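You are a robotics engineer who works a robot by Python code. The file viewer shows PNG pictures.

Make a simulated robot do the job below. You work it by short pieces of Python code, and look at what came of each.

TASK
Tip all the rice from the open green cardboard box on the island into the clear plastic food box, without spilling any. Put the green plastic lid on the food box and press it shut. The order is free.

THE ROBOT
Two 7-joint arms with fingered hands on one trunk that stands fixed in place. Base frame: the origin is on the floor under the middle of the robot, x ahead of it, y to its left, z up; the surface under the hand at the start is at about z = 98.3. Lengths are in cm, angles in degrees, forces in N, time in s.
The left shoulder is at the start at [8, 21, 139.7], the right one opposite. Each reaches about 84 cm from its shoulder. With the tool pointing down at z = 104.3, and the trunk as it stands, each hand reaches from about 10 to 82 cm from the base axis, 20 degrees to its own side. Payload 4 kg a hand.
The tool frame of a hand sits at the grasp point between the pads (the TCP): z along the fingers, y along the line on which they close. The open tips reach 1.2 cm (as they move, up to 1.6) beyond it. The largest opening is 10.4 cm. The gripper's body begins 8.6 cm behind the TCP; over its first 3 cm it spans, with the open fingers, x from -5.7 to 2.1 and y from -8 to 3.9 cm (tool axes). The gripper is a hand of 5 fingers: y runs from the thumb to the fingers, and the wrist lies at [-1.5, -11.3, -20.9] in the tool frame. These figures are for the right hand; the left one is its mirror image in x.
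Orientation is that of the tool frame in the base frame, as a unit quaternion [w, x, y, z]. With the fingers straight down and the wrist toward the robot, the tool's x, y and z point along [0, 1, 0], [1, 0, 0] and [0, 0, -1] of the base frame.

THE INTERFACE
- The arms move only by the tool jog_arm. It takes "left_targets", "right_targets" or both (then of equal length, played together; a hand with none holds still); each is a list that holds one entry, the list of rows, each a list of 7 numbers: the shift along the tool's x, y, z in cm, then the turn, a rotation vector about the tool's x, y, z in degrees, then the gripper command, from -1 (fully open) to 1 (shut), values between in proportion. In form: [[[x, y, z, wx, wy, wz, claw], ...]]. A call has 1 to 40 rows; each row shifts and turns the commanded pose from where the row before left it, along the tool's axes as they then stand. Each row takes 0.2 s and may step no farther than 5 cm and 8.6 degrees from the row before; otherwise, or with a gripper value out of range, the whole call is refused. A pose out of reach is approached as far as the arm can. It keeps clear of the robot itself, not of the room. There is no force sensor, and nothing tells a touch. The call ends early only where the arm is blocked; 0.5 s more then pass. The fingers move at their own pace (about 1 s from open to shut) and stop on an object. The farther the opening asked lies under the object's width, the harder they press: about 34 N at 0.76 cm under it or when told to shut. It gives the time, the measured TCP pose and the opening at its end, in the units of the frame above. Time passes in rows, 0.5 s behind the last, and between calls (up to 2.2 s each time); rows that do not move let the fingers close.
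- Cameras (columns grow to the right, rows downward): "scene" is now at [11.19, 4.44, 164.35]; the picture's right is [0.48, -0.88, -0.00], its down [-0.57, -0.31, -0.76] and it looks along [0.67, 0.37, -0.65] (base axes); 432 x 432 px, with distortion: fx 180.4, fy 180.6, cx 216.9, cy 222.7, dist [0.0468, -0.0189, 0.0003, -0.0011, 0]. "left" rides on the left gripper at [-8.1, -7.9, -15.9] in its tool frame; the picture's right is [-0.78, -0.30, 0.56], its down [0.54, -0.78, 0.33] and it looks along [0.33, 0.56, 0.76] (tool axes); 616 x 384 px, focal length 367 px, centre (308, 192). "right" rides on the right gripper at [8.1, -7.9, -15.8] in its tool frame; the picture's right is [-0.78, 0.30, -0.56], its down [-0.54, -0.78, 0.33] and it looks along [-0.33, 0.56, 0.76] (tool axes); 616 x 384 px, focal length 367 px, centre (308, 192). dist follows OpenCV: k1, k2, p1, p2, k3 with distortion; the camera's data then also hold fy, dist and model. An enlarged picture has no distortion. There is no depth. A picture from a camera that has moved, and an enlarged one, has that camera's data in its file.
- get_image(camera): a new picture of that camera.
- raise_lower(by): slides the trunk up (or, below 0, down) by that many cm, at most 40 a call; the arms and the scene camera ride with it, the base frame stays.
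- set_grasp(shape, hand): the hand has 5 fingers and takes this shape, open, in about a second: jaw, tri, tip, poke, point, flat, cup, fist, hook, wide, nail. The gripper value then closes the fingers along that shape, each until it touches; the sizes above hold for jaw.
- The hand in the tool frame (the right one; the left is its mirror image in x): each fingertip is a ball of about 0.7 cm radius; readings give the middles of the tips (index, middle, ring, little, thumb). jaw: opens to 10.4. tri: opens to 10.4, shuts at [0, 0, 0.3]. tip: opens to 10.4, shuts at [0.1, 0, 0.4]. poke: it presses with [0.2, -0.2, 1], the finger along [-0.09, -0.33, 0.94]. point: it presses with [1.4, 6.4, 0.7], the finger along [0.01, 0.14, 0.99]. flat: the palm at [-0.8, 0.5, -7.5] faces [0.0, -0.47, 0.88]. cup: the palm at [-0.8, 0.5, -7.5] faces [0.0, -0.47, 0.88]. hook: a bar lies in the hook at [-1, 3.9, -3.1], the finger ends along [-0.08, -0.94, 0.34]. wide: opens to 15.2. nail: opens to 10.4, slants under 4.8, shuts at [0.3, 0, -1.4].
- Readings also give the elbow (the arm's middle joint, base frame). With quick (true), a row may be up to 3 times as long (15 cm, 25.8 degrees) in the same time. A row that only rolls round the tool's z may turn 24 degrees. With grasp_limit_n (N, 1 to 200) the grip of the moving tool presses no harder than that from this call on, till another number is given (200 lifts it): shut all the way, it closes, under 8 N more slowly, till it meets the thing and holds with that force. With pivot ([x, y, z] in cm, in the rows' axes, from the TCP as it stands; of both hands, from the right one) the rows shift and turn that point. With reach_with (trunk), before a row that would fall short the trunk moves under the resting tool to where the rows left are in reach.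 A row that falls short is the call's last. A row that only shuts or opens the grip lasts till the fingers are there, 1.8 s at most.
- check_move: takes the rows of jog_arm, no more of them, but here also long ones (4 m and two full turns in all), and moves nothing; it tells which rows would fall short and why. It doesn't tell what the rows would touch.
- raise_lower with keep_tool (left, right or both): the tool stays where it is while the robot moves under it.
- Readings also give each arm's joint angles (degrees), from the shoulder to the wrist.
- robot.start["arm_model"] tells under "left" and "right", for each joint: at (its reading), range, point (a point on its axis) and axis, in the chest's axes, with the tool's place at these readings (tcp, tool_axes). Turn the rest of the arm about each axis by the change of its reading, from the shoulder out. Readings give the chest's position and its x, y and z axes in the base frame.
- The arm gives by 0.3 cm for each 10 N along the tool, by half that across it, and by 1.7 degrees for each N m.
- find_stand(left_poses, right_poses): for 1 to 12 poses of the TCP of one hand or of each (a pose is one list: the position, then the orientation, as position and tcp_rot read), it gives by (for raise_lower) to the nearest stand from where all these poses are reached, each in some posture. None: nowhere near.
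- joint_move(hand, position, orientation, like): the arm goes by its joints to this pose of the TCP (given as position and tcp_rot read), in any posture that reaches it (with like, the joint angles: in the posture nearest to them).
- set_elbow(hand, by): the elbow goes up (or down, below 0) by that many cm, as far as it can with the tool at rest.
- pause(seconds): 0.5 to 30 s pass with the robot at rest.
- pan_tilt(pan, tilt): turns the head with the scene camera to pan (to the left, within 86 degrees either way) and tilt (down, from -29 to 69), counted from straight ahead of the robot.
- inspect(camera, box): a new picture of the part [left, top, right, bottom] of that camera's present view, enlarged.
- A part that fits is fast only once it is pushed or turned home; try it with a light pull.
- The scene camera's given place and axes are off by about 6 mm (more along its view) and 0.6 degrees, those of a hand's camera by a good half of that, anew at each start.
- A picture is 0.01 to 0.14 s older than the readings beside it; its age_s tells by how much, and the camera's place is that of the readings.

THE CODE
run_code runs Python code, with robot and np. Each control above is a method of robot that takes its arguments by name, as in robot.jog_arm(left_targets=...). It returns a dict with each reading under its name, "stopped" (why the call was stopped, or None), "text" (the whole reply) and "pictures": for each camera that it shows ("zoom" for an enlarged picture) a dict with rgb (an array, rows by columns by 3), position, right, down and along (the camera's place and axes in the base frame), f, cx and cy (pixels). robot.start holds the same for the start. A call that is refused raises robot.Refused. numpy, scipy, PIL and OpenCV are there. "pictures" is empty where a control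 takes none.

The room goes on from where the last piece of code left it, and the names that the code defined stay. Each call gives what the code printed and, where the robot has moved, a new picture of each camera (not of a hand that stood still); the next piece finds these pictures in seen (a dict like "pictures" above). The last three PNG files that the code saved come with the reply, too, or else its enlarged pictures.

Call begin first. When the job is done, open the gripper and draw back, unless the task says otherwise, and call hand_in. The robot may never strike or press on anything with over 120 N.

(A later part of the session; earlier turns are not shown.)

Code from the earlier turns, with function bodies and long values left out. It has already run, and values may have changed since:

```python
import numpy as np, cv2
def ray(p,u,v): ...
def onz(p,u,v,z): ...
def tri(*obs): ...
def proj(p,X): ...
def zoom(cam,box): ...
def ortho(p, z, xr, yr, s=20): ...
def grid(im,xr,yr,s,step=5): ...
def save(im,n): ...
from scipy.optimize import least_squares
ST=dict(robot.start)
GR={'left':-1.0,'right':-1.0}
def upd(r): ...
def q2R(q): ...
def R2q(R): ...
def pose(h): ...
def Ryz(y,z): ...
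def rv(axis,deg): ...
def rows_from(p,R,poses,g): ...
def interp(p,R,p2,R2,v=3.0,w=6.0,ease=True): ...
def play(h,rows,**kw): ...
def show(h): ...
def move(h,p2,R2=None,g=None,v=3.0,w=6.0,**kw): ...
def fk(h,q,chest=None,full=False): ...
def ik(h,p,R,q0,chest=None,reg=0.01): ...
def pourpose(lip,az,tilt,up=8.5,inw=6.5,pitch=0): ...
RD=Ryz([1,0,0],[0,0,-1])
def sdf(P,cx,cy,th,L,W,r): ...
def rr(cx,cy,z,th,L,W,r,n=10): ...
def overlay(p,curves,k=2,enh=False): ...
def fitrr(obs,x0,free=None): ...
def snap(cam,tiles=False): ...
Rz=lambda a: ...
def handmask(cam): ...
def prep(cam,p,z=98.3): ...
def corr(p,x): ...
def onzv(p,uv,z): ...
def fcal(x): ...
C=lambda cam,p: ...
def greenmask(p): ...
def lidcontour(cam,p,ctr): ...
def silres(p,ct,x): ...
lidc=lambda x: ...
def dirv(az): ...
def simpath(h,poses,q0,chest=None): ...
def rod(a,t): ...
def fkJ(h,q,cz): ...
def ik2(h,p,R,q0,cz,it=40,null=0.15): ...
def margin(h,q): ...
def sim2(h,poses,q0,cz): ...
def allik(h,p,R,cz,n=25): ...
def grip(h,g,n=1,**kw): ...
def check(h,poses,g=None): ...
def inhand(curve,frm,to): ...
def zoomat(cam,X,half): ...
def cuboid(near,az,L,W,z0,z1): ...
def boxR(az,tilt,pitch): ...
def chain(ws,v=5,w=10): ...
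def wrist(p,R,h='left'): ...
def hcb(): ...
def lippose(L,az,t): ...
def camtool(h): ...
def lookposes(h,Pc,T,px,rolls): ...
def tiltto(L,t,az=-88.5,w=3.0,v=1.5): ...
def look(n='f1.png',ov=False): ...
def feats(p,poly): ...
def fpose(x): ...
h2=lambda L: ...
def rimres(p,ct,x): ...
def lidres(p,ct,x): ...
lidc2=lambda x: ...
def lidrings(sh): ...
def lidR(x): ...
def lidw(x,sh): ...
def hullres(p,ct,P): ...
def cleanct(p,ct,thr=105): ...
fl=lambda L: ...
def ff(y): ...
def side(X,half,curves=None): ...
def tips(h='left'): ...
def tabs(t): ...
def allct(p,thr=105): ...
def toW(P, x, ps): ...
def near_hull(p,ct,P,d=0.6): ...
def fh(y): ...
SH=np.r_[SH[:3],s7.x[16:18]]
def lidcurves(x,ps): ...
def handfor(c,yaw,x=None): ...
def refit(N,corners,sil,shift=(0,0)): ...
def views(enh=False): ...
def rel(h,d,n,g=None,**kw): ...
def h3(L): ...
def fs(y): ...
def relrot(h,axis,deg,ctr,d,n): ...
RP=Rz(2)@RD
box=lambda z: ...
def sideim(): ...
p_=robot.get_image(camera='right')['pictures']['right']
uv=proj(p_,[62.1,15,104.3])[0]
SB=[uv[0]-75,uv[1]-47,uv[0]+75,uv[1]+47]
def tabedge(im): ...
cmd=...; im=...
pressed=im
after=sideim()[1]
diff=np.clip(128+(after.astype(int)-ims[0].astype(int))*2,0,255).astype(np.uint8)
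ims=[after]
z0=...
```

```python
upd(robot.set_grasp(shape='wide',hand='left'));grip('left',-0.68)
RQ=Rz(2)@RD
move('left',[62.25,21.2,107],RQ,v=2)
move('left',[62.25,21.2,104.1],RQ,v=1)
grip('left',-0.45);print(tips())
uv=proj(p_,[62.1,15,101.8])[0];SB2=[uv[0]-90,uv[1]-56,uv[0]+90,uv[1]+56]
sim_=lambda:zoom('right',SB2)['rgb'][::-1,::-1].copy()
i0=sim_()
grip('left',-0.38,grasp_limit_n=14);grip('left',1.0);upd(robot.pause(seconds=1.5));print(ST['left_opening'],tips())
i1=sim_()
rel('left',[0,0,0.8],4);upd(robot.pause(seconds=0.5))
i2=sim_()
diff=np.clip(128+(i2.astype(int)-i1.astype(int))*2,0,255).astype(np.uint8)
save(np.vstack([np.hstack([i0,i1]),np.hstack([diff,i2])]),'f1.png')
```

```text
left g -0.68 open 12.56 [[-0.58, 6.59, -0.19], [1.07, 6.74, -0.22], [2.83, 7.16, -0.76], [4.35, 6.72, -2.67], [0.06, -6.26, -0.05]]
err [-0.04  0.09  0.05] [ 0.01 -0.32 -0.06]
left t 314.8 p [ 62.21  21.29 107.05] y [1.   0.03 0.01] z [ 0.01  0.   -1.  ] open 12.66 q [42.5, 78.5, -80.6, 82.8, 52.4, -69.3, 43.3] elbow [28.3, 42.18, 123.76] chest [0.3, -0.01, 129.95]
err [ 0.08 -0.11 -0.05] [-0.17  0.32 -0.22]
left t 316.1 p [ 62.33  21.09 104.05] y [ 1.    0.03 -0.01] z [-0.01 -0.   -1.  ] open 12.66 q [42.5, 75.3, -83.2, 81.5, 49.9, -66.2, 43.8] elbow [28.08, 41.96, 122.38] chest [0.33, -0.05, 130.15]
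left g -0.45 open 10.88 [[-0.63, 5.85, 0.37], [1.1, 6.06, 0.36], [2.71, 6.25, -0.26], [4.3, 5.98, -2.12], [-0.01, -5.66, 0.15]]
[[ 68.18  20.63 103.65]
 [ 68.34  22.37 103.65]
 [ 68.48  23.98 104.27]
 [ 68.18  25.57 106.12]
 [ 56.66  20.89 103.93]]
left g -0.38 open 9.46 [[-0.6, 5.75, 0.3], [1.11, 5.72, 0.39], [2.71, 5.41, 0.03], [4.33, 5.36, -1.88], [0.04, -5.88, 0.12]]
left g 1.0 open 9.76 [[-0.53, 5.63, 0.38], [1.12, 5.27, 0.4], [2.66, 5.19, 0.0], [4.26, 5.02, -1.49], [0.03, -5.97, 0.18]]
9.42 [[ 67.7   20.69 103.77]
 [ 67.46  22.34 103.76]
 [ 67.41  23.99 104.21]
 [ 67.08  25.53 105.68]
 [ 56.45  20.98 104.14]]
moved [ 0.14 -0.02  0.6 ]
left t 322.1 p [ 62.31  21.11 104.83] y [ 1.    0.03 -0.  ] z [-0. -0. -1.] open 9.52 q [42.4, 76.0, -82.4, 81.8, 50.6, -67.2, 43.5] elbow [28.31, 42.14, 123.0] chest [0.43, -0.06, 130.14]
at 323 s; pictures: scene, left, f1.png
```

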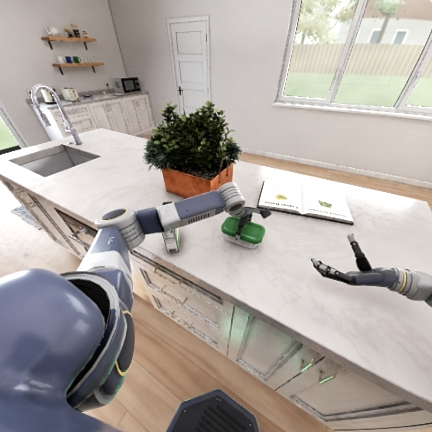

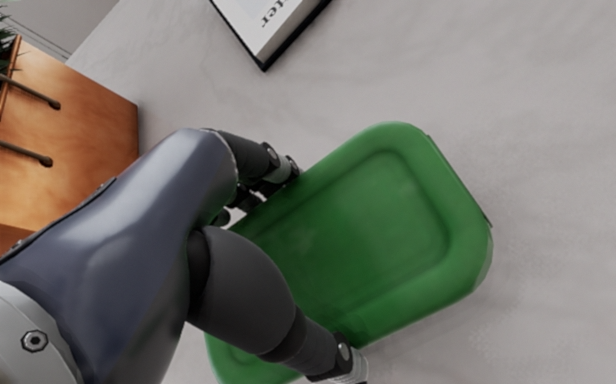

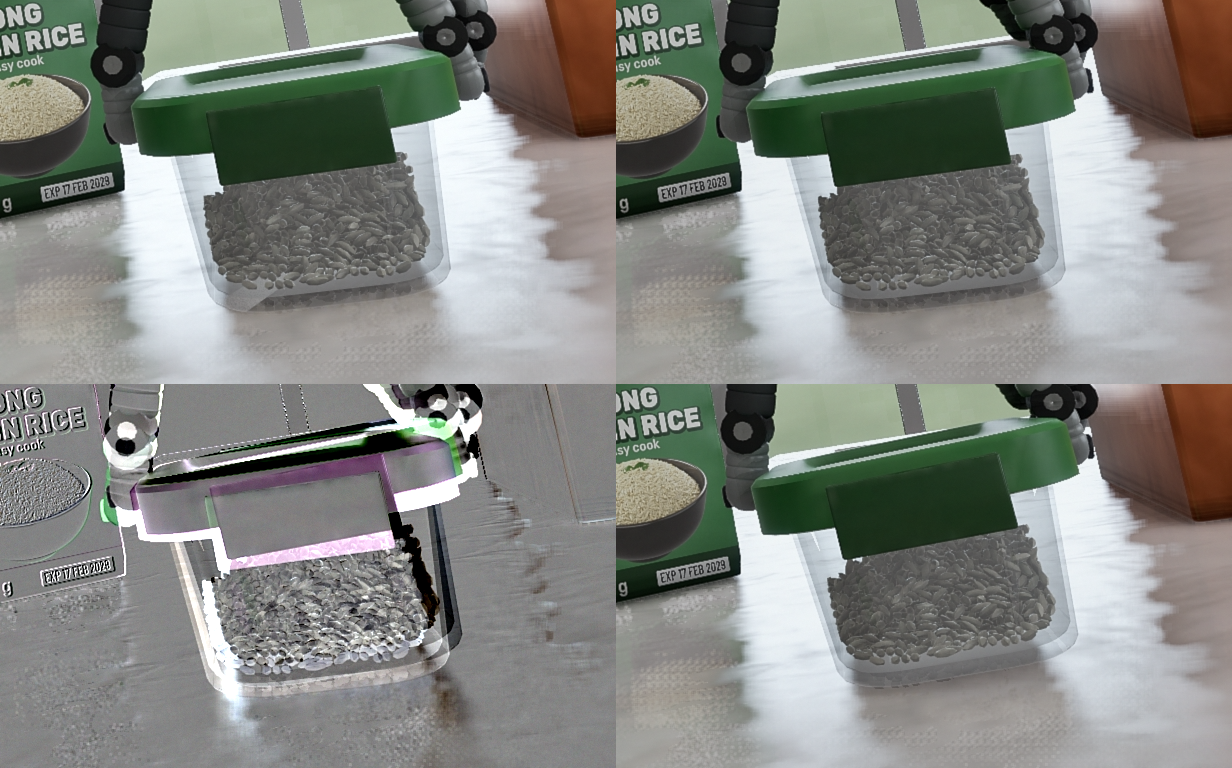

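```python
rel('left',[0,0,0.6],4);upd(robot.pause(seconds=1.0))
i3=sim_()
def align(src,dst):
    f=lambda im:cv2.resize(cv2.cvtColor(im,cv2.COLOR_RGB2GRAY),None,fx=2,fy=2,interpolation=cv2.INTER_CUBIC)
    m=np.zeros((768,1232),np.uint8);m[330:600,400:900]=255
    s=cv2.SIFT_create(contrastThreshold=0.01);k1,d1=s.detectAndCompute(f(src),m);k2,d2=s.detectAndCompute(f(dst),m)
    ms=[a for a,b in cv2.BFMatcher().knnMatch(d1,d2,k=2) if a.distance<0.8*b.distance]
    A,inl=cv2.estimateAffinePartial2D(np.float32([k1[a.queryIdx].pt for a in ms])/2,np.float32([k2[a.trainIdx].pt for a in ms])/2,ransacReprojThreshold=1.5)
    print(len(ms),inl.sum(),A.round(3));return cv2.warpAffine(src,A,(616,384))
w2=align(i2,i0);w3=align(i3,i0)
def blend(a,b):
    ga,gb=[cv2.cvtColor(x,cv2.COLOR_RGB2GRAY) for x in(a,b)];return np.dstack([ga,gb,gb])
save(np.vstack([np.hstack([i0,i3]),np.hstack([blend(w2,i0),blend(w3,i0)])]),'f1.png')
b=zoomat('scene',[62.1,21,103.5],27);save(cv2.resize(b['rgb'],None,fx=2,fy=2,interpolation=cv2.INTER_CUBIC),'f2.png')
```

```text
moved [-0.13 -0.06  0.66]
left t 323.8 p [ 62.15  21.08 105.37] y [ 1.    0.03 -0.  ] z [-0. -0. -1.] open 9.4 q [42.4, 76.4, -81.8, 82.0, 51.1, -67.7, 43.3] elbow [28.14, 42.09, 122.82] chest [0.46, -0.05, 130.14]
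172 77 [[ 1.   -0.06  3.08]
 [ 0.06  1.   -9.93]]
111 37 [[ 1.   -0.06  8.91]
 [ 0.06  1.    9.62]]
at 325 s; pictures: scene, left, f1.png, f2.png
```

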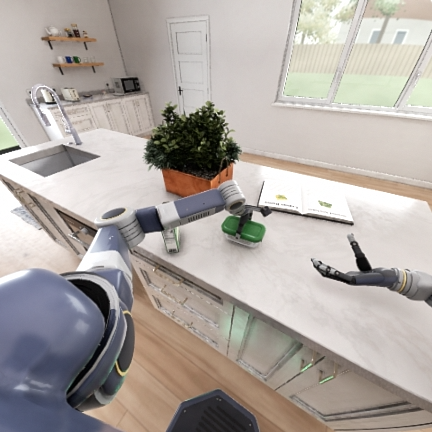

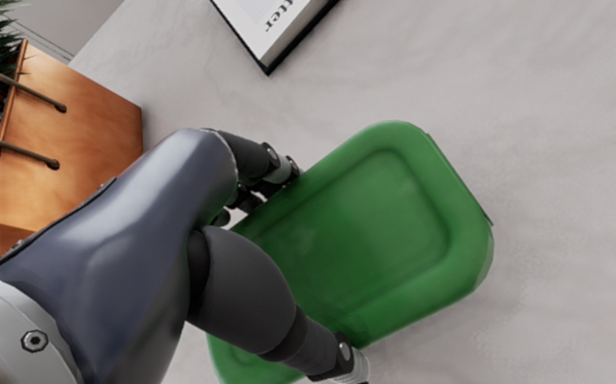

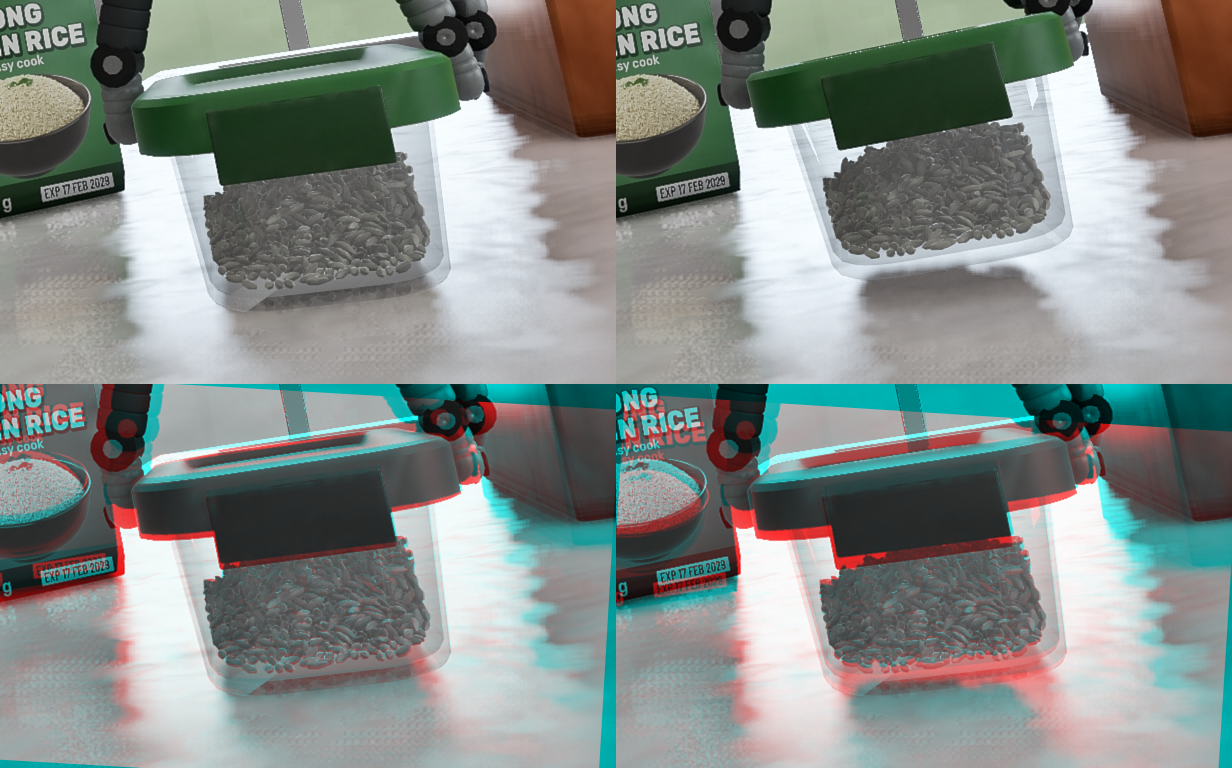

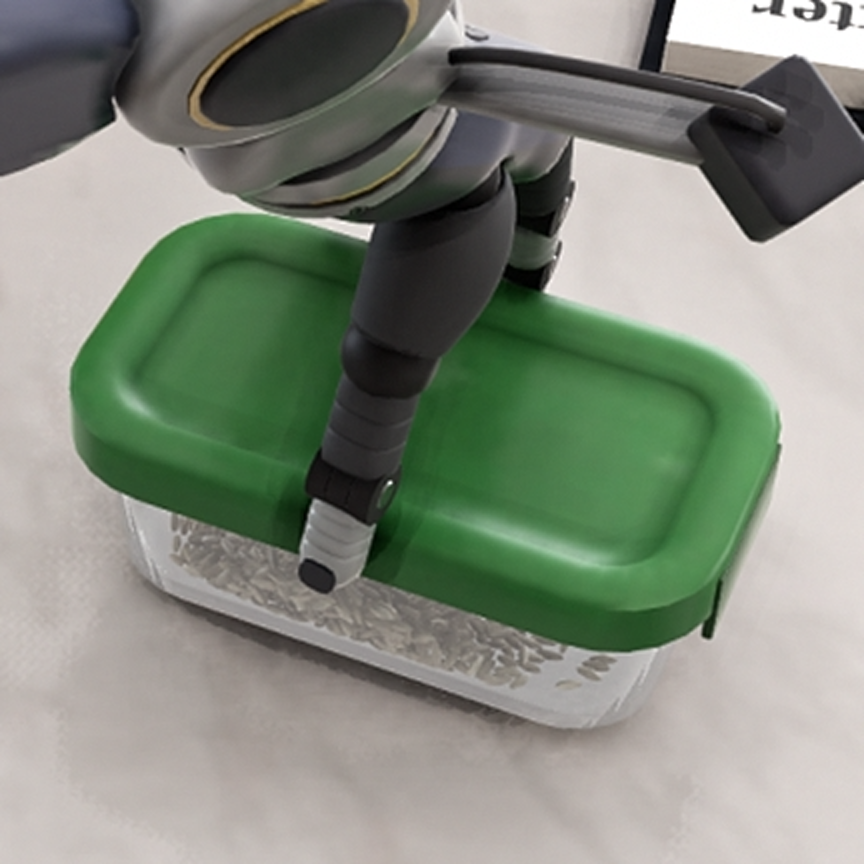

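```python
tg=np.array([75.0,10.1,105.9]);RT=Rz(20)@RD
check('left',[(tg,RT),(tg-[0,0,1.9],RT),(tg+[-3,1,6],RT)])
rel('left',[0,0,0.5],2)
p,R=pose('left')
move('left',(p+tg)/2,Rz(11)@RD,v=1.2,w=2)
print(ST['left_fingertips'])
a,im=side([68.5,12,102],90);save(im,'f1.png')
```

```text
every row is in reach
left fingertips at the last pose, as now bent (base frame): [[77.4, 12.6, 111.4], [76.7, 14.1, 111.4], [76.2, 15.6, 111.7], [75.3, 17.0, 113.3], [66.9, 9.3, 111.5]]
moved [-0.07  0.19  0.35]
left t 325.6 p [ 62.14  21.18 105.88] y [ 1.    0.03 -0.  ] z [-0. -0. -1.] open 9.41 q [42.3, 76.9, -81.3, 82.0, 51.5, -68.4, 43.2] elbow [28.19, 42.28, 123.27] chest [0.45, -0.05, 130.14]
err [ 0.18 -0.08  0.18] [ 0.1  -0.23  0.12]
left t 328.1 p [ 68.75  15.56 106.07] y [0.98 0.19 0.  ] z [ 0.  0. -1.] open 8.83 q [23.4, 80.0, -80.0, 62.1, 47.5, -69.7, 52.8] elbow [34.52, 34.11, 124.66] chest [0.45, -0.1, 130.1]
[[-0.63, 4.37, 0.5], [1.12, 4.68, 0.27], [2.72, 5.09, 0.12], [4.29, 4.93, -1.51], [0.13, -3.56, 0.57]]
at 328 s; pictures: scene, left, f1.png
```

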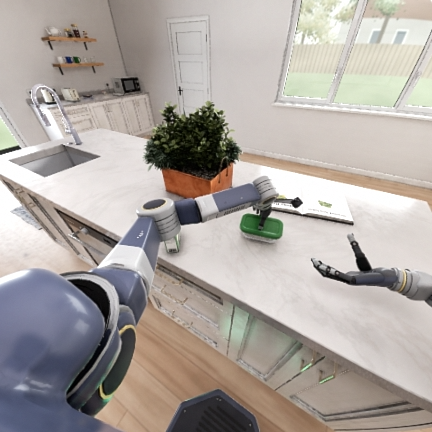

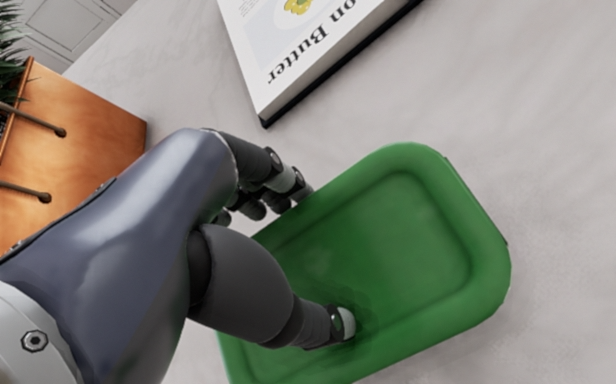

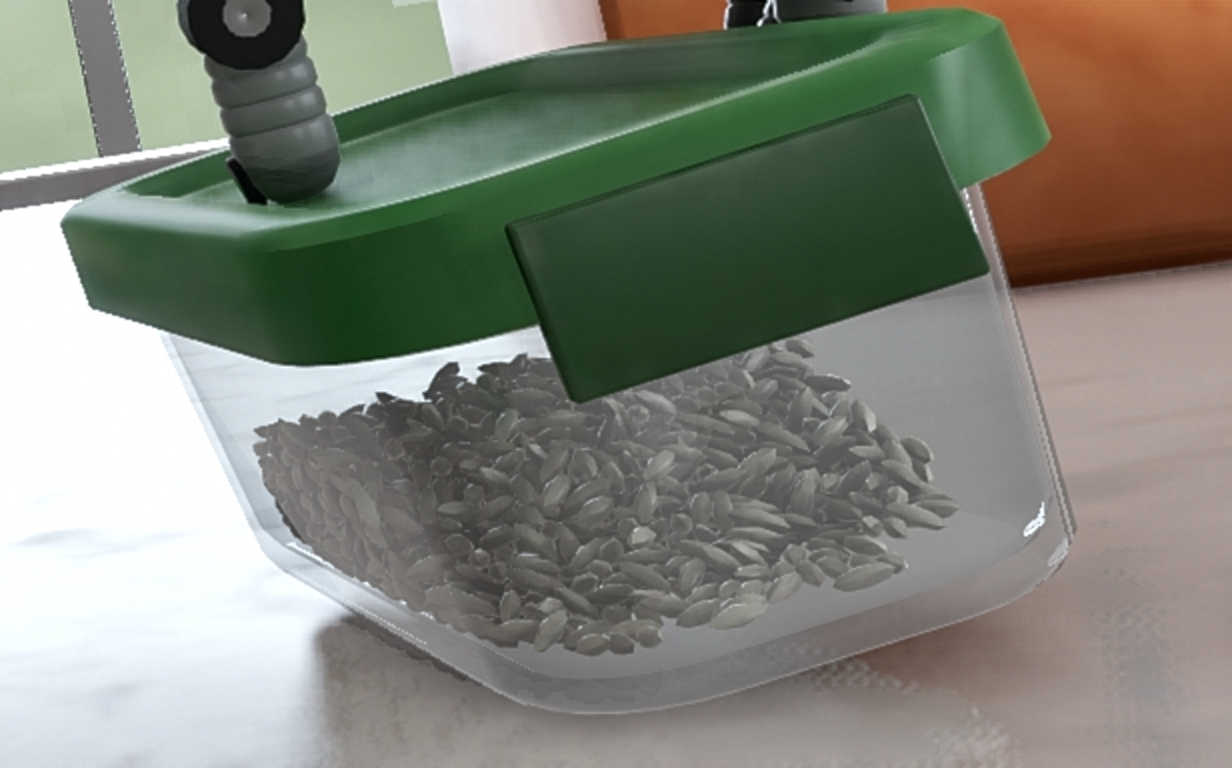

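```python
upd(robot.pause(seconds=0.5));print(ST['left_opening'],ST['left_fingertips'])
j0=side([68.5,12,102],90)[0]['rgb'][::-1,::-1].copy()
p,R=pose('left');dl=R.T@np.array([0.25,0.05,0.15])
play('left',[[float(x) for x in dl]+[0,0,0,float(g)] for g in np.linspace(0.0,-0.5,6)]);print(ST['left_opening'],ST['left_fingertips'])
j1=side([68.5,12,102],90)[0]['rgb'][::-1,::-1].copy()
rel('left',[0,0,4],4,g=-0.7)
j2=side([68.5,12,102],90)[0]['rgb'][::-1,::-1].copy()
move('left',[62,20,117],Rz(10)@RD,v=3)
U1=zoomat('left',[68,15.5,104],190)
save(np.vstack([np.hstack([j0,j1]),np.hstack([j2,U1['rgb']])]),'f1.png')
```

```text
3.77 [[-0.63, 2.84, 0.43], [1.1, 2.83, 0.39], [2.74, 3.87, -0.04], [4.35, 2.44, -1.19], [-0.13, -1.89, 0.11]]
11.15 [[-0.59, 5.93, 0.16], [1.13, 6.27, 0.05], [2.8, 6.38, -0.15], [4.33, 6.11, -2.18], [-0.04, -6.38, -0.07]]
moved [-0.02  0.01  4.  ]
left t 333.4 p [ 70.18  15.75 110.87] y [ 0.98  0.19 -0.  ] z [-0.  0. -1.] open 12.82 q [21.1, 85.1, -76.9, 57.3, 51.7, -72.5, 48.1] elbow [34.93, 33.45, 127.19] chest [0.47, -0.04, 130.27]
err [ 0.05  0.1  -0.05] [ 0.1  -0.24  0.23]
left t 335.0 p [ 62.05  20.1  116.95] y [0.98 0.18 0.  ] z [ 0.  0. -1.] open 12.82 q [37.2, 89.3, -72.4, 81.4, 57.0, -83.9, 50.7] elbow [30.79, 40.94, 128.88] chest [0.42, -0.05, 129.97]
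at 335 s; pictures: scene, left, f1.png
```

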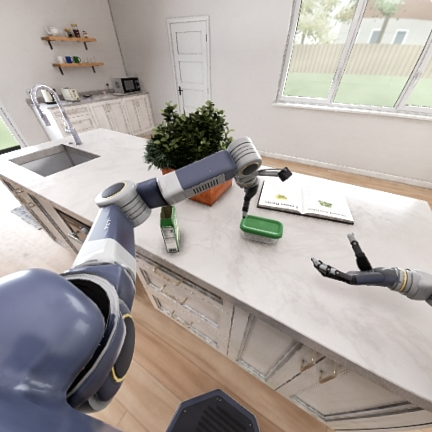

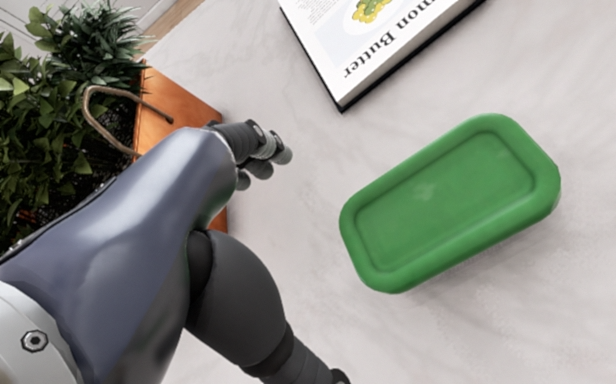

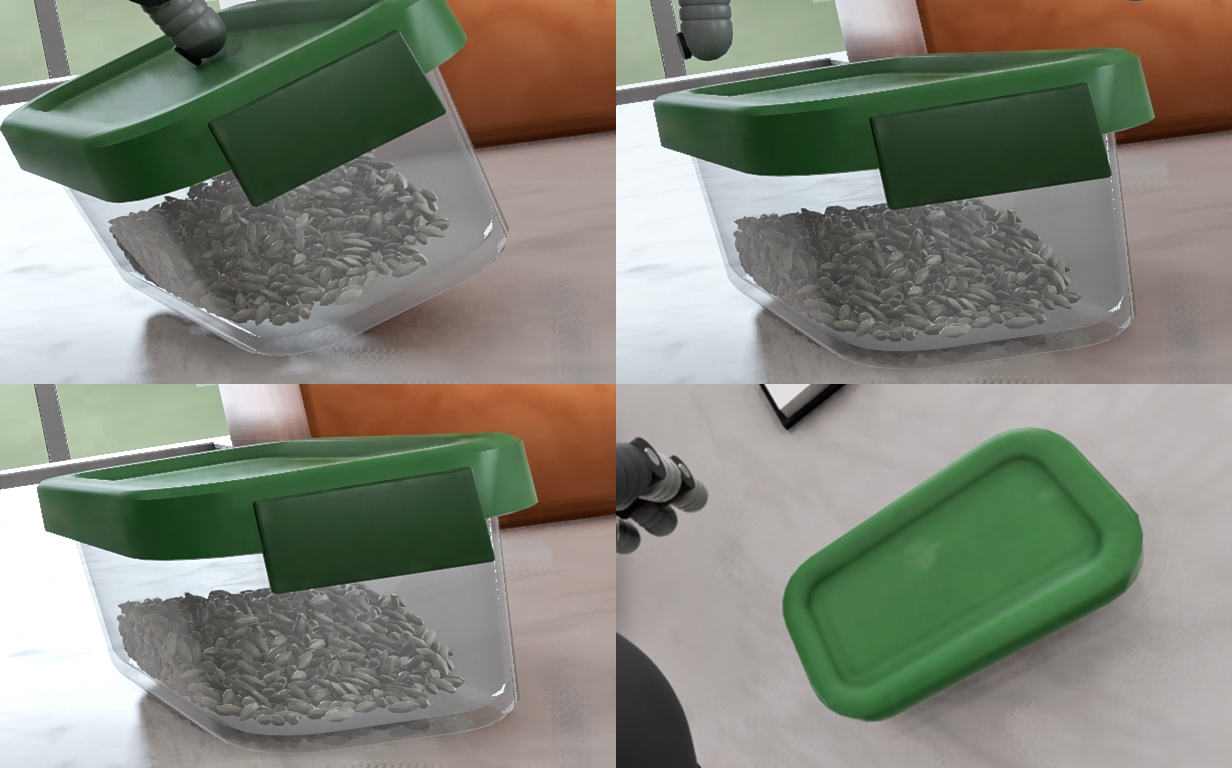

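```python
def lidfit(views_,x0,free=(0,1,2,5)):
    x0=np.array(x0,float);free=list(free)
    def mk(y): x=x0.copy();x[free]=y;return x
    s=least_squares(lambda y:np.concatenate([hullres(p,ct,np.vstack(lidw(mk(y),SH))) for p,ct in views_]),x0[free],loss='soft_l1',f_scale=0.05)
    print('lid',mk(s.x),np.median(abs(s.fun)));return mk(s.x)
U0=C('left',robot.get_image(camera='left')['pictures']['left'])
ctU=lambda p,c:cleanct(p,lidcontour('left',p,c))
LN=lidfit([(U1,ctU(U1,[68.3,15.4,104.5])),(U0,ctU(U0,[68.3,15.4,104.5]))],[68.3,15.4,103.2,0,0,103],(0,1,5))
a,im=side([68.5,12,102],100,lidw(LN,SH)[:2]);save(im,'f1.png');save(overlay(U1,lidw(LN,SH)[:2]),'f2.png')
```

```text
lid [ 68.07  15.3  103.2    0.     0.   100.85] 0.01775035632155866
at 335 s; pictures: f1.png, f2.png
```

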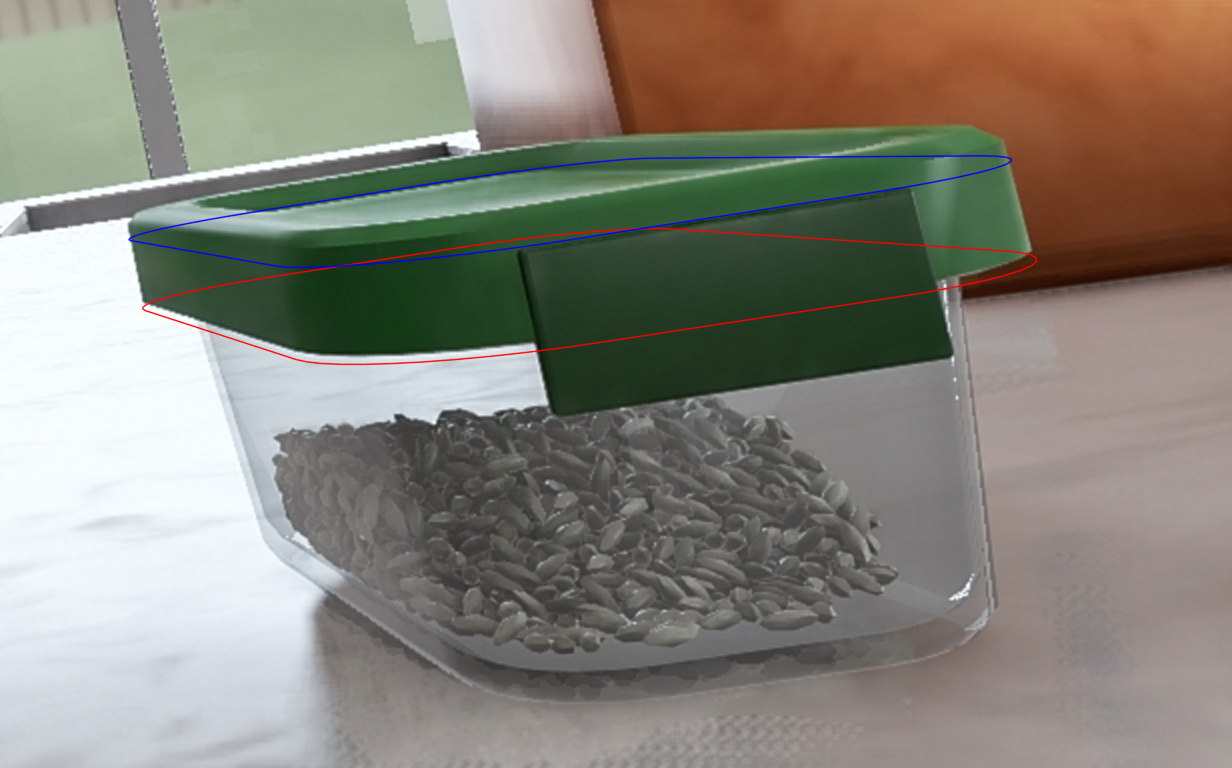

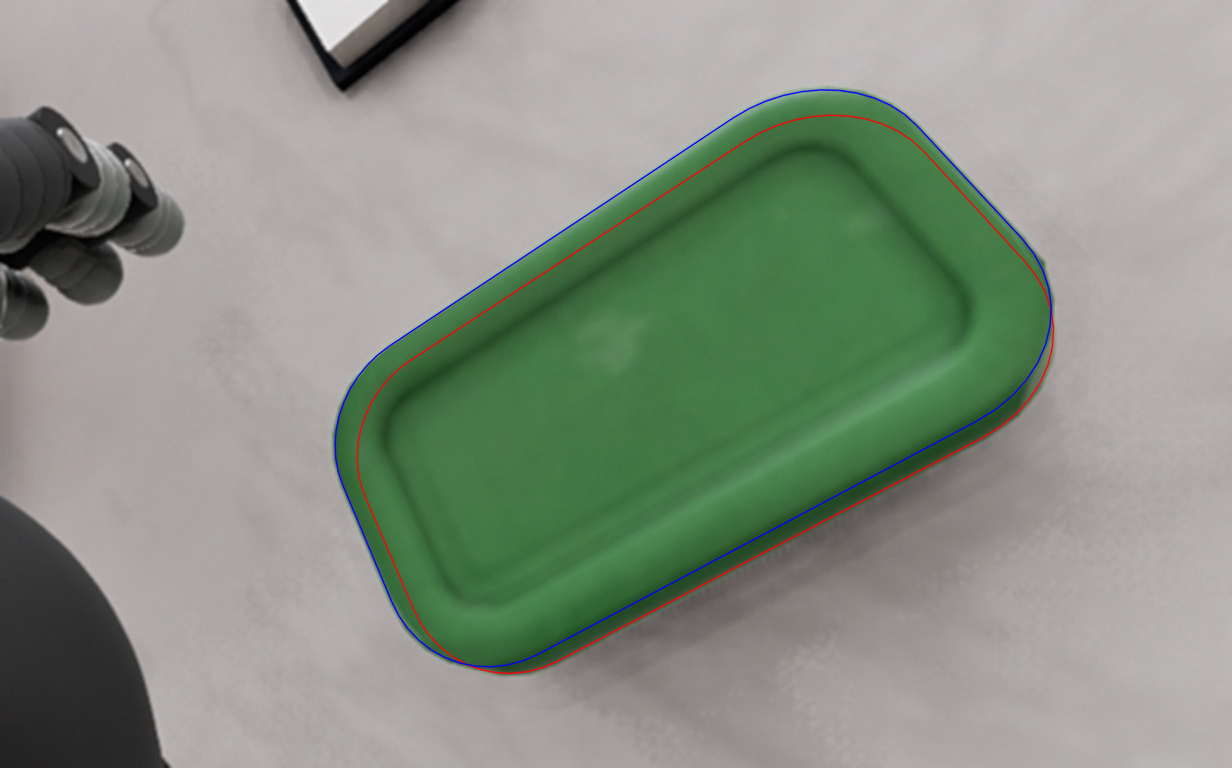

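```python
RQ=Rz(10.9)@RD
move('left',[68.1,15.2,109],RQ,v=2.5)
move('left',[68.1,15.2,103.9],RQ,v=1)
grip('left',-0.45);print(tips())
grip('left',-0.36,grasp_limit_n=14);grip('left',-0.17);upd(robot.pause(seconds=1.5));print(ST['left_opening'],tips())
j0=side([68.5,12,102],100)[0]['rgb'][::-1,::-1].copy()
relrot('left',[0,0,1],2.5,pose('left')[0],[1.9,-1.4,0],6);print(ST['left_opening'],ST['left_fingertips'])
j1=side([70,11,102],100)[0]['rgb'][::-1,::-1].copy()
save(np.hstack([j0,j1]),'f1.png')
```

```text
err [-0.13 -0.02 -0.06] [-0.18  0.15 -0.35]
left t 336.9 p [ 67.97  15.18 108.94] y [ 0.98  0.18 -0.  ] z [-0. -0. -1.] open 12.84 q [24.1, 83.1, -79.1, 64.4, 50.4, -72.8, 52.4] elbow [34.46, 34.88, 126.11] chest [0.42, -0.1, 130.15]
err [ 0.1  -0.12  0.07] [0.16 0.02 0.13]
left t 338.7 p [ 68.2   15.08 103.97] y [0.98 0.19 0.  ] z [-0.  0. -1.] open 12.84 q [23.6, 77.6, -81.3, 63.1, 45.6, -68.6, 54.5] elbow [33.82, 34.47, 123.62] chest [0.45, -0.1, 130.14]
left g -0.45 open 11.26 [[-0.58, 6.11, 0.16], [1.1, 6.14, 0.16], [2.8, 6.26, -0.1], [4.29, 6.0, -2.11], [-0.03, -5.99, 0.04]]
[[ 74.31  15.67 103.83]
 [ 74.02  17.32 103.83]
 [ 73.81  19.02 104.09]
 [ 73.27  20.43 106.1 ]
 [ 62.33  13.89 103.95]]
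left g -0.36 open 9.13 [[-0.53, 5.39, 0.31], [1.04, 5.39, 0.38], [2.77, 5.26, -0.02], [4.23, 5.02, -1.52], [0.01, -5.55, 0.18]]
left g -0.17 open 9.14 [[-0.61, 5.51, 0.35], [1.07, 5.48, 0.34], [2.7, 5.4, 0.0], [4.19, 4.78, -1.52], [-0.01, -5.47, 0.28]]
8.86 [[ 73.61  15.66 103.76]
 [ 73.35  17.26 103.67]
 [ 72.86  18.96 103.93]
 [ 72.06  20.31 105.42]
 [ 62.71  14.08 103.76]]
left t 344.8 p [ 69.98  13.72 104.07] y [0.97 0.24 0.  ] z [ 0.  0. -1.] open 8.94 q [18.1, 79.7, -81.9, 55.6, 46.9, -68.0, 56.1] elbow [35.21, 31.86, 124.13] chest [0.38, -0.01, 129.85]
8.94 [[-0.55, 5.43, 0.25], [1.07, 5.48, 0.34], [2.83, 5.33, 0.09], [4.26, 4.85, -1.5], [-0.03, -5.36, 0.35]]
at 345 s; pictures: scene, left, f1.png
```

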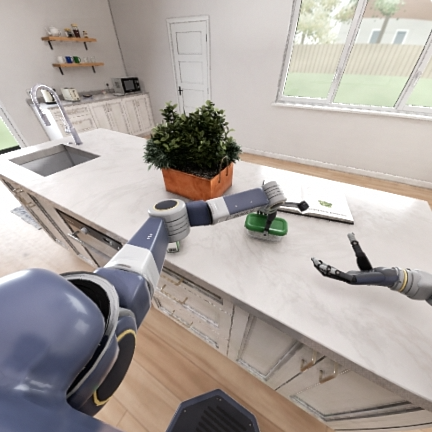

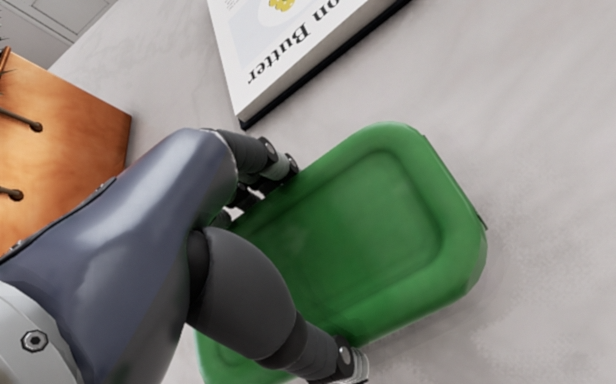

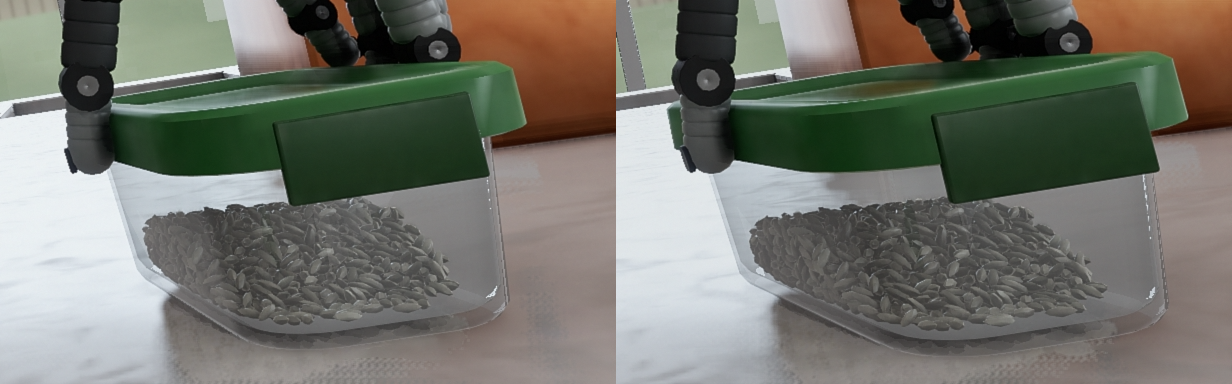

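```python
relrot('left',[0,0,1],3.5,pose('left')[0],[2.6,-1.9,0],7);print(ST['left_fingertips'])
r=relrot('left',[0,0,1],3.5,pose('left')[0],[2.6,-1.9,0],7);print(ST['left_fingertips'])
p_=robot.get_image(camera='right')['pictures']['right'];uv=proj(p_,[75,8,101.8])[0];x0_=max(0,uv[0]-105);SB2=[x0_,max(0,uv[1]-65),x0_+210,max(0,uv[1]-65)+131]
k0=sim_()
rel('left',[0,0,0.9],3)
k1=sim_()
rel('left',[0,0,-0.9],3)
k2=sim_();print(ST['left_fingertips'])
play('left',[[0,0,0,0,0,0,float(g)] for g in np.linspace(-0.25,-0.7,5)])
rel('left',[-1.0,0,6.5],5)
k3=sim_()
save(np.vstack([np.hstack([k0,k1]),np.hstack([k2,k3])]),'f1.png')
```

```text
left t 346.7 p [ 72.61  11.76 104.03] y [0.96 0.29 0.  ] z [ 0. -0. -1.] open 9.21 q [9.8, 80.9, -80.4, 43.3, 46.8, -66.9, 56.4] elbow [36.89, 27.85, 124.85] chest [0.34, -0.04, 129.85]
[[-0.55, 5.43, 0.25], [1.11, 5.43, 0.37], [2.85, 5.55, 0.12], [4.37, 4.8, -1.45], [0.03, -5.53, 0.3]]
left t 348.6 p [ 75.32   9.93 104.08] y [0.94 0.35 0.  ] z [ 0.    0.01 -1.  ] open 9.22 q [-1.1, 82.7, -78.8, 25.8, 47.2, -64.0, 54.2] elbow [37.9, 22.46, 125.98] chest [0.52, -0.01, 129.98]
[[-0.55, 5.43, 0.25], [1.11, 5.43, 0.37], [2.82, 5.4, -0.04], [4.34, 4.66, -1.43], [0.03, -5.53, 0.3]]
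moved [ 0.11 -0.13  0.8 ]
left t 349.9 p [ 75.43   9.8  104.88] y [0.94 0.35 0.  ] z [ 0.  0. -1.] open 9.04 q [-0.7, 83.3, -78.4, 26.8, 47.2, -65.1, 54.1] elbow [37.91, 22.41, 126.07] chest [0.36, -0.1, 129.81]
moved [-0.08  0.16 -0.8 ]
left t 351.0 p [ 75.35   9.96 104.08] y [0.94 0.35 0.  ] z [ 0.  0. -1.] open 9.14 q [-0.9, 82.5, -78.5, 26.3, 46.7, -64.2, 54.4] elbow [37.64, 22.06, 125.76] chest [0.35, -0.15, 129.91]
[[-0.55, 5.43, 0.25], [1.11, 5.43, 0.37], [2.8, 5.51, 0.14], [4.33, 4.83, -1.45], [-0.03, -5.4, 0.3]]
moved [-1.02 -0.09  6.43]
left t 356.1 p [ 74.23   9.99 110.46] y [0.94 0.35 0.  ] z [ 0.  0. -1.] open 12.89 q [2.6, 88.3, -78.2, 33.7, 49.5, -72.0, 54.4] elbow [37.88, 24.33, 128.69] chest [0.38, -0.15, 129.92]
at 356 s; pictures: scene, left, f1.png
```

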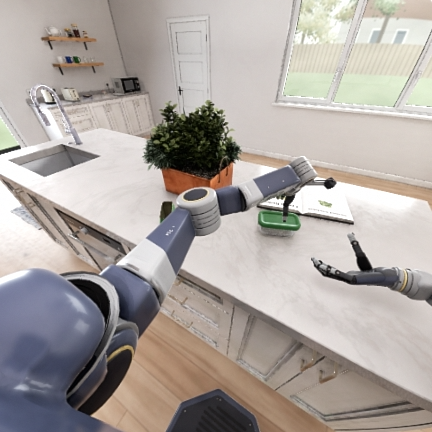

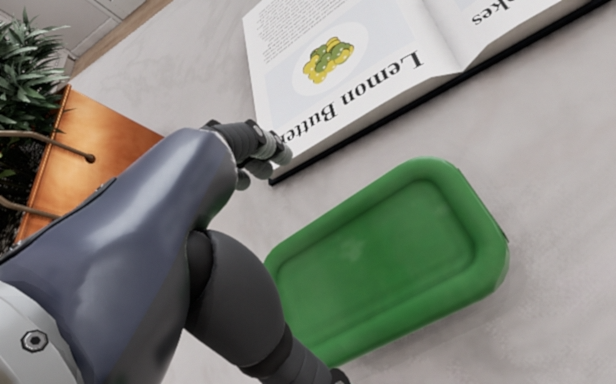

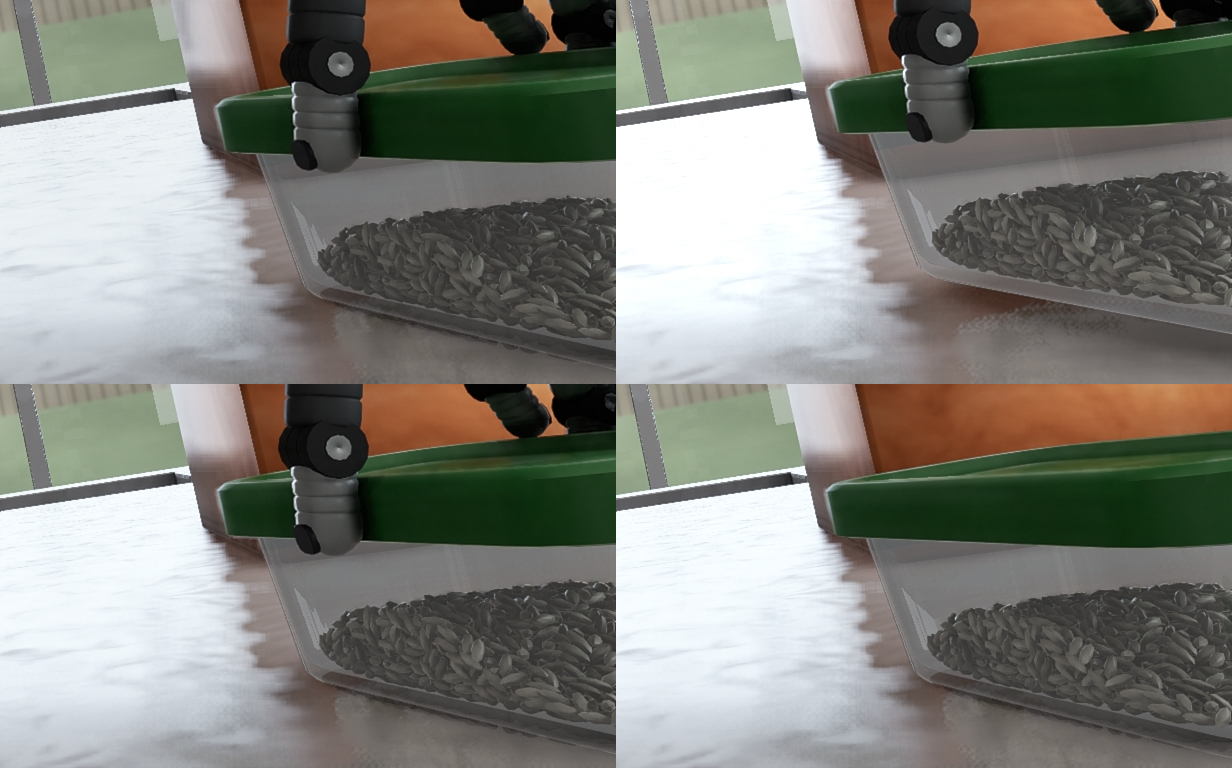

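```python
move('left',[64,17,122],Rz(10)@RD,v=3)
V0=zoomat('left',[75,10,104],150)
LN=lidfit([(V0,ctU(V0,[75,10,104.5]))],[75,10,103.25,0,0,110],(0,1,5))
move('left',[52,24,128],RD,v=3)
V1=C('left',robot.get_image(camera='left')['pictures']['left'])
p,R=pose('right');move('right',p+[-4,-10,10],R,v=3)
move('right',[44,-24,128],RD,v=4,w=8)
move('left',[44,30,134],RD,v=3);grip('left',-1)
upd(robot.pan_tilt(pan=22,tilt=42))
W=zoomat('scene',[60,22,100],95)
save(cv2.resize(V1['rgb'],None,fx=2,fy=2,interpolation=cv2.INTER_CUBIC),'f1.png');save(cv2.resize(W['rgb'],None,fx=2.5,fy=2.5,interpolation=cv2.INTER_CUBIC),'f2.png')
W2=zoomat('scene',[75,10,102],30);save(cv2.resize(W2['rgb'],None,fx=2,fy=2,interpolation=cv2.INTER_CUBIC),'f3.png')
```

```text
err [ 0.    0.19 -0.01] [-0.15 -0.18 -0.34]
left t 358.1 p [ 64.    17.19 121.99] y [0.99 0.17 0.  ] z [ 0. -0. -1.] open 12.89 q [29.7, 94.0, -69.1, 72.8, 58.7, -87.0, 48.5] elbow [33.07, 37.52, 132.18] chest [0.45, -0.02, 130.75]
lid [ 75.06  10.16 103.25   0.     0.   110.57] 0.011425529722241982
err [ 0.09 -0.22  0.  ] [-0.08  0.08  0.57]
left t 360.8 p [ 52.09  23.78 128.  ] y [ 1.    0.01 -0.  ] z [-0. -0. -1.] open 12.89 q [50.8, 95.7, -53.8, 94.8, 72.8, -98.2, 39.2] elbow [25.75, 45.24, 131.94] chest [0.36, -0.02, 130.26]
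err [ 0.09  0.16 -0.06] [-0.11  0.07  0.15]
right t 362.7 p [ 54.4  -17.81 123.38] y [-0.58  0.51 -0.64] z [0.39 0.86 0.34] open 10.38 q [57.6, 74.3, -77.3, 65.7, -26.5, 86.8, -40.7] elbow [21.63, -46.41, 121.79] chest [0.33, -0.07, 130.26]
err [ 0.12 -0.11  0.04] [0.16 0.16 0.  ]
right t 368.1 p [ 44.12 -24.11 128.04] y [ 1.  0. -0.] z [-0.  0. -1.] open 10.38 q [63.8, 100.6, -50.8, 109.4, -94.2, 98.2, -133.8] elbow [19.54, -48.26, 134.09] chest [0.31, -0.07, 129.97]
err [-0.17  0.1   0.11] [-0.08  0.08  0.08]
left t 369.8 p [ 43.83  30.1  134.11] y [ 1.  0. -0.] z [-0. -0. -1.] open 12.89 q [65.8, 100.5, -40.4, 98.3, 86.6, -106.7, 32.8] elbow [19.02, 48.82, 134.18] chest [0.27, 0.03, 130.24]
left g -1 open 15.17 [[-0.6, 8.24, -1.36], [1.02, 8.31, -1.34], [2.8, 8.32, -1.74], [4.65, 7.78, -3.8], [-0.09, -8.32, -1.5]]
at 372 s; pictures: scene, right, left, f1.png, f2.png, f3.png
```

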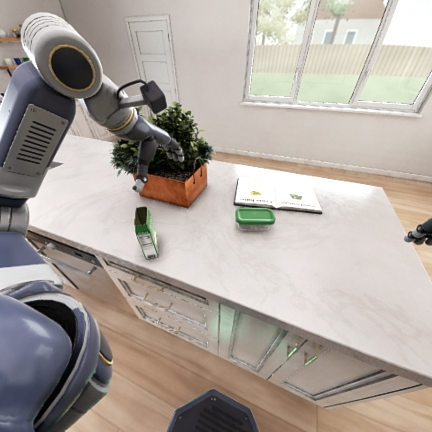

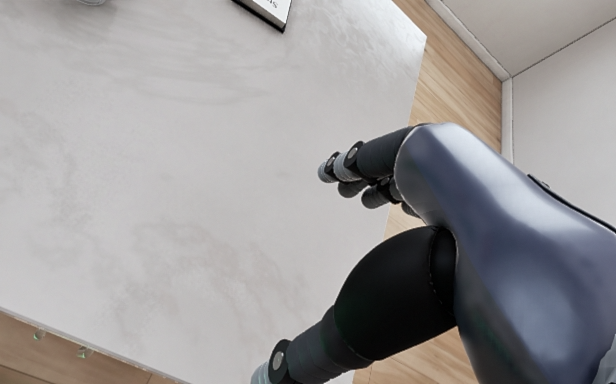

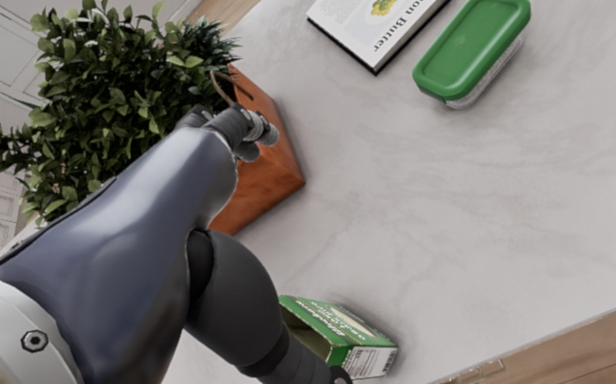

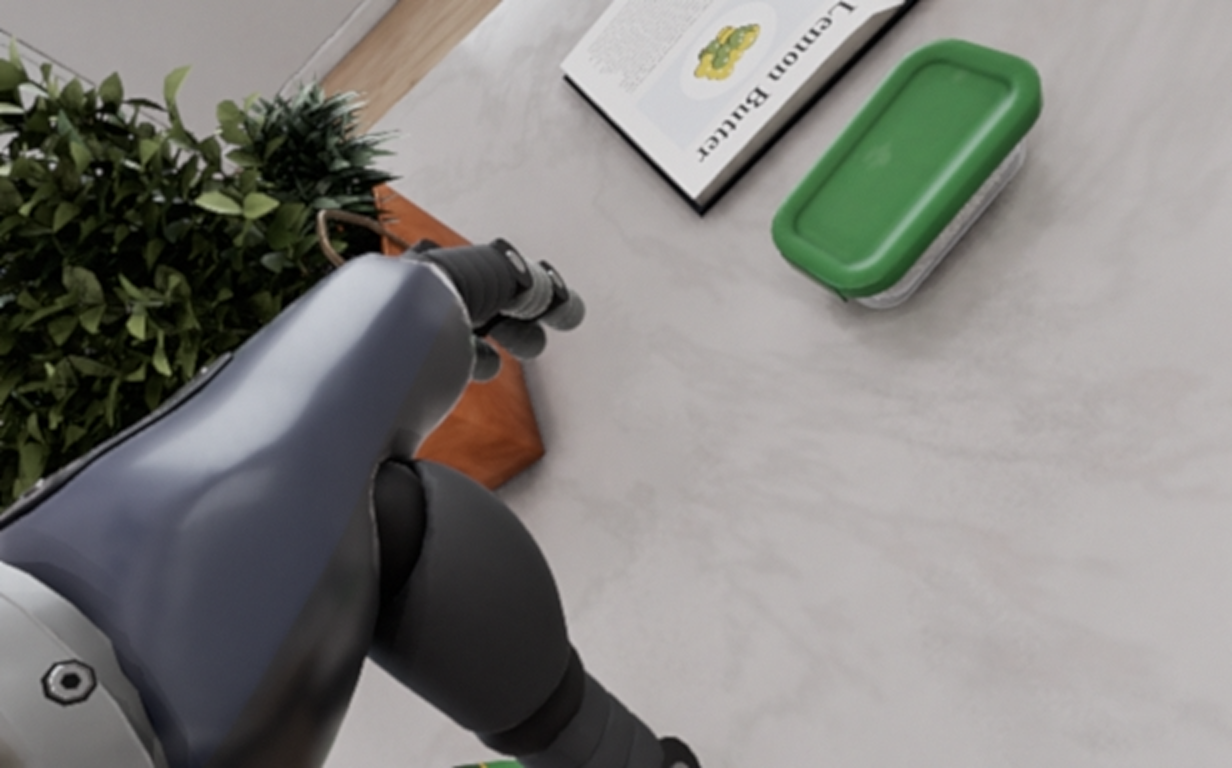

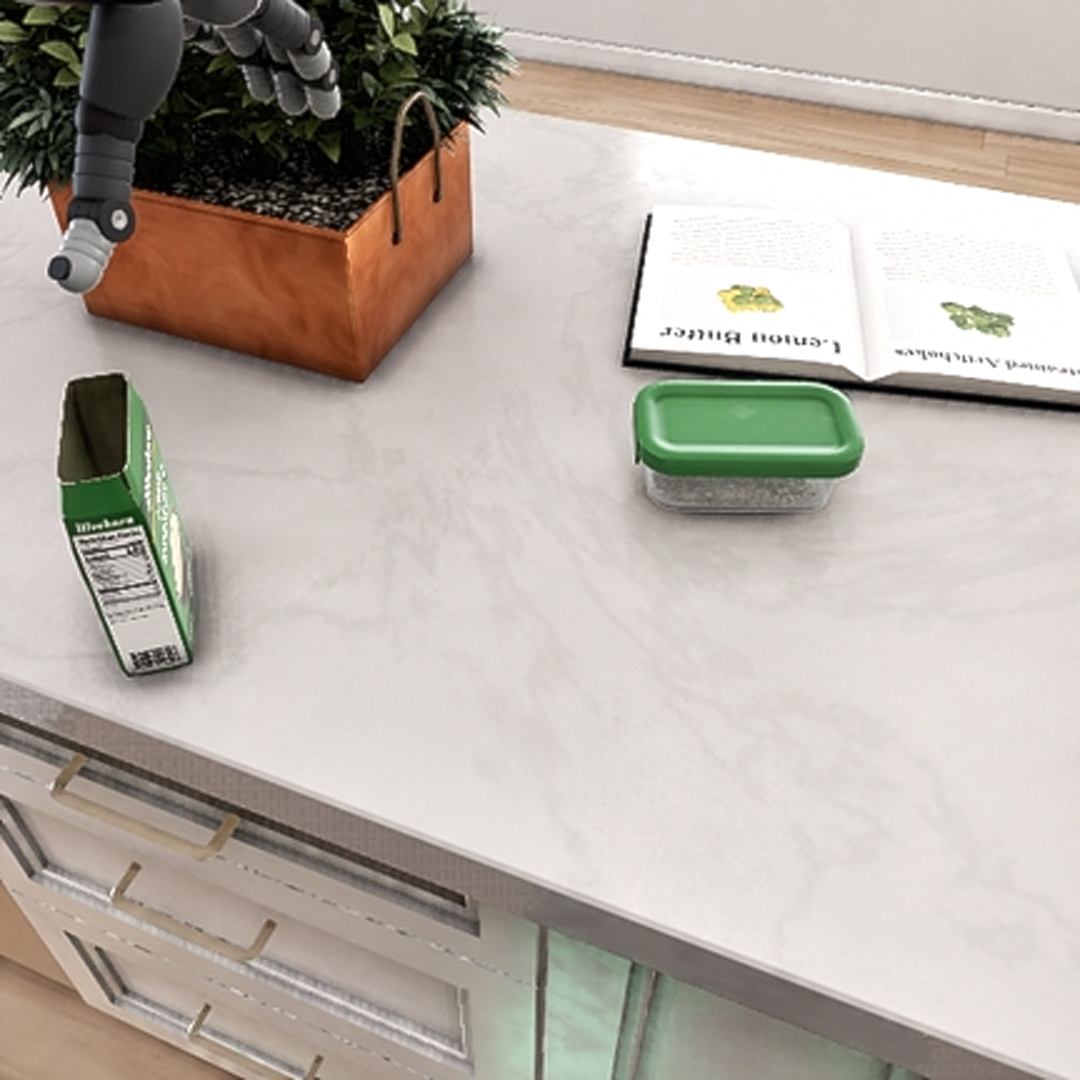

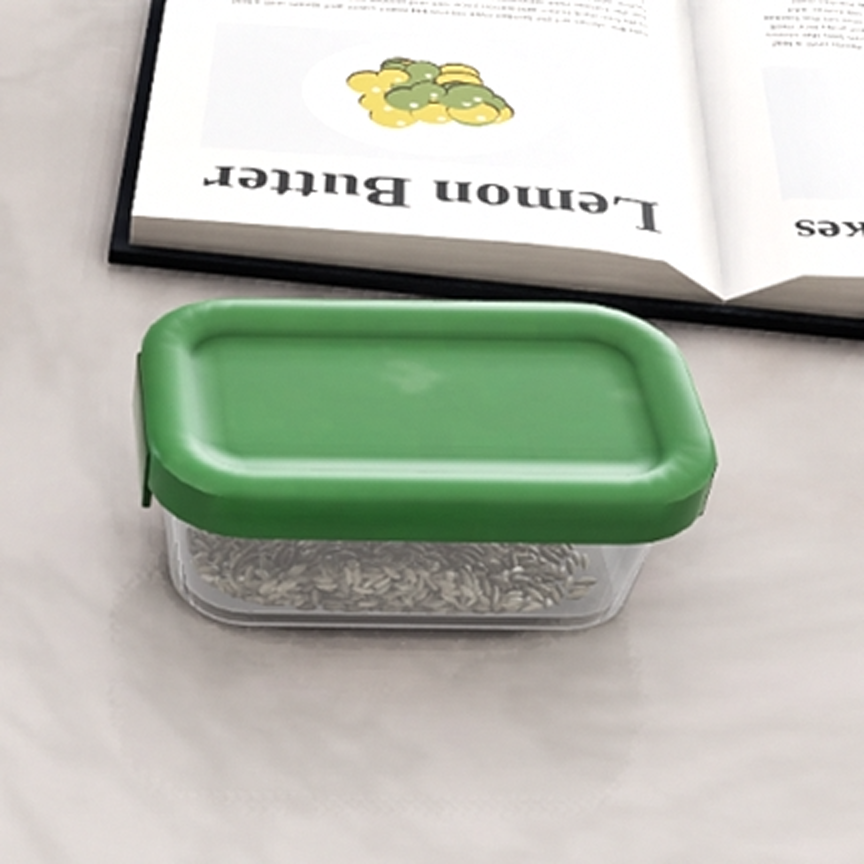

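Request:
hand_in()

```text
Handed in.
```

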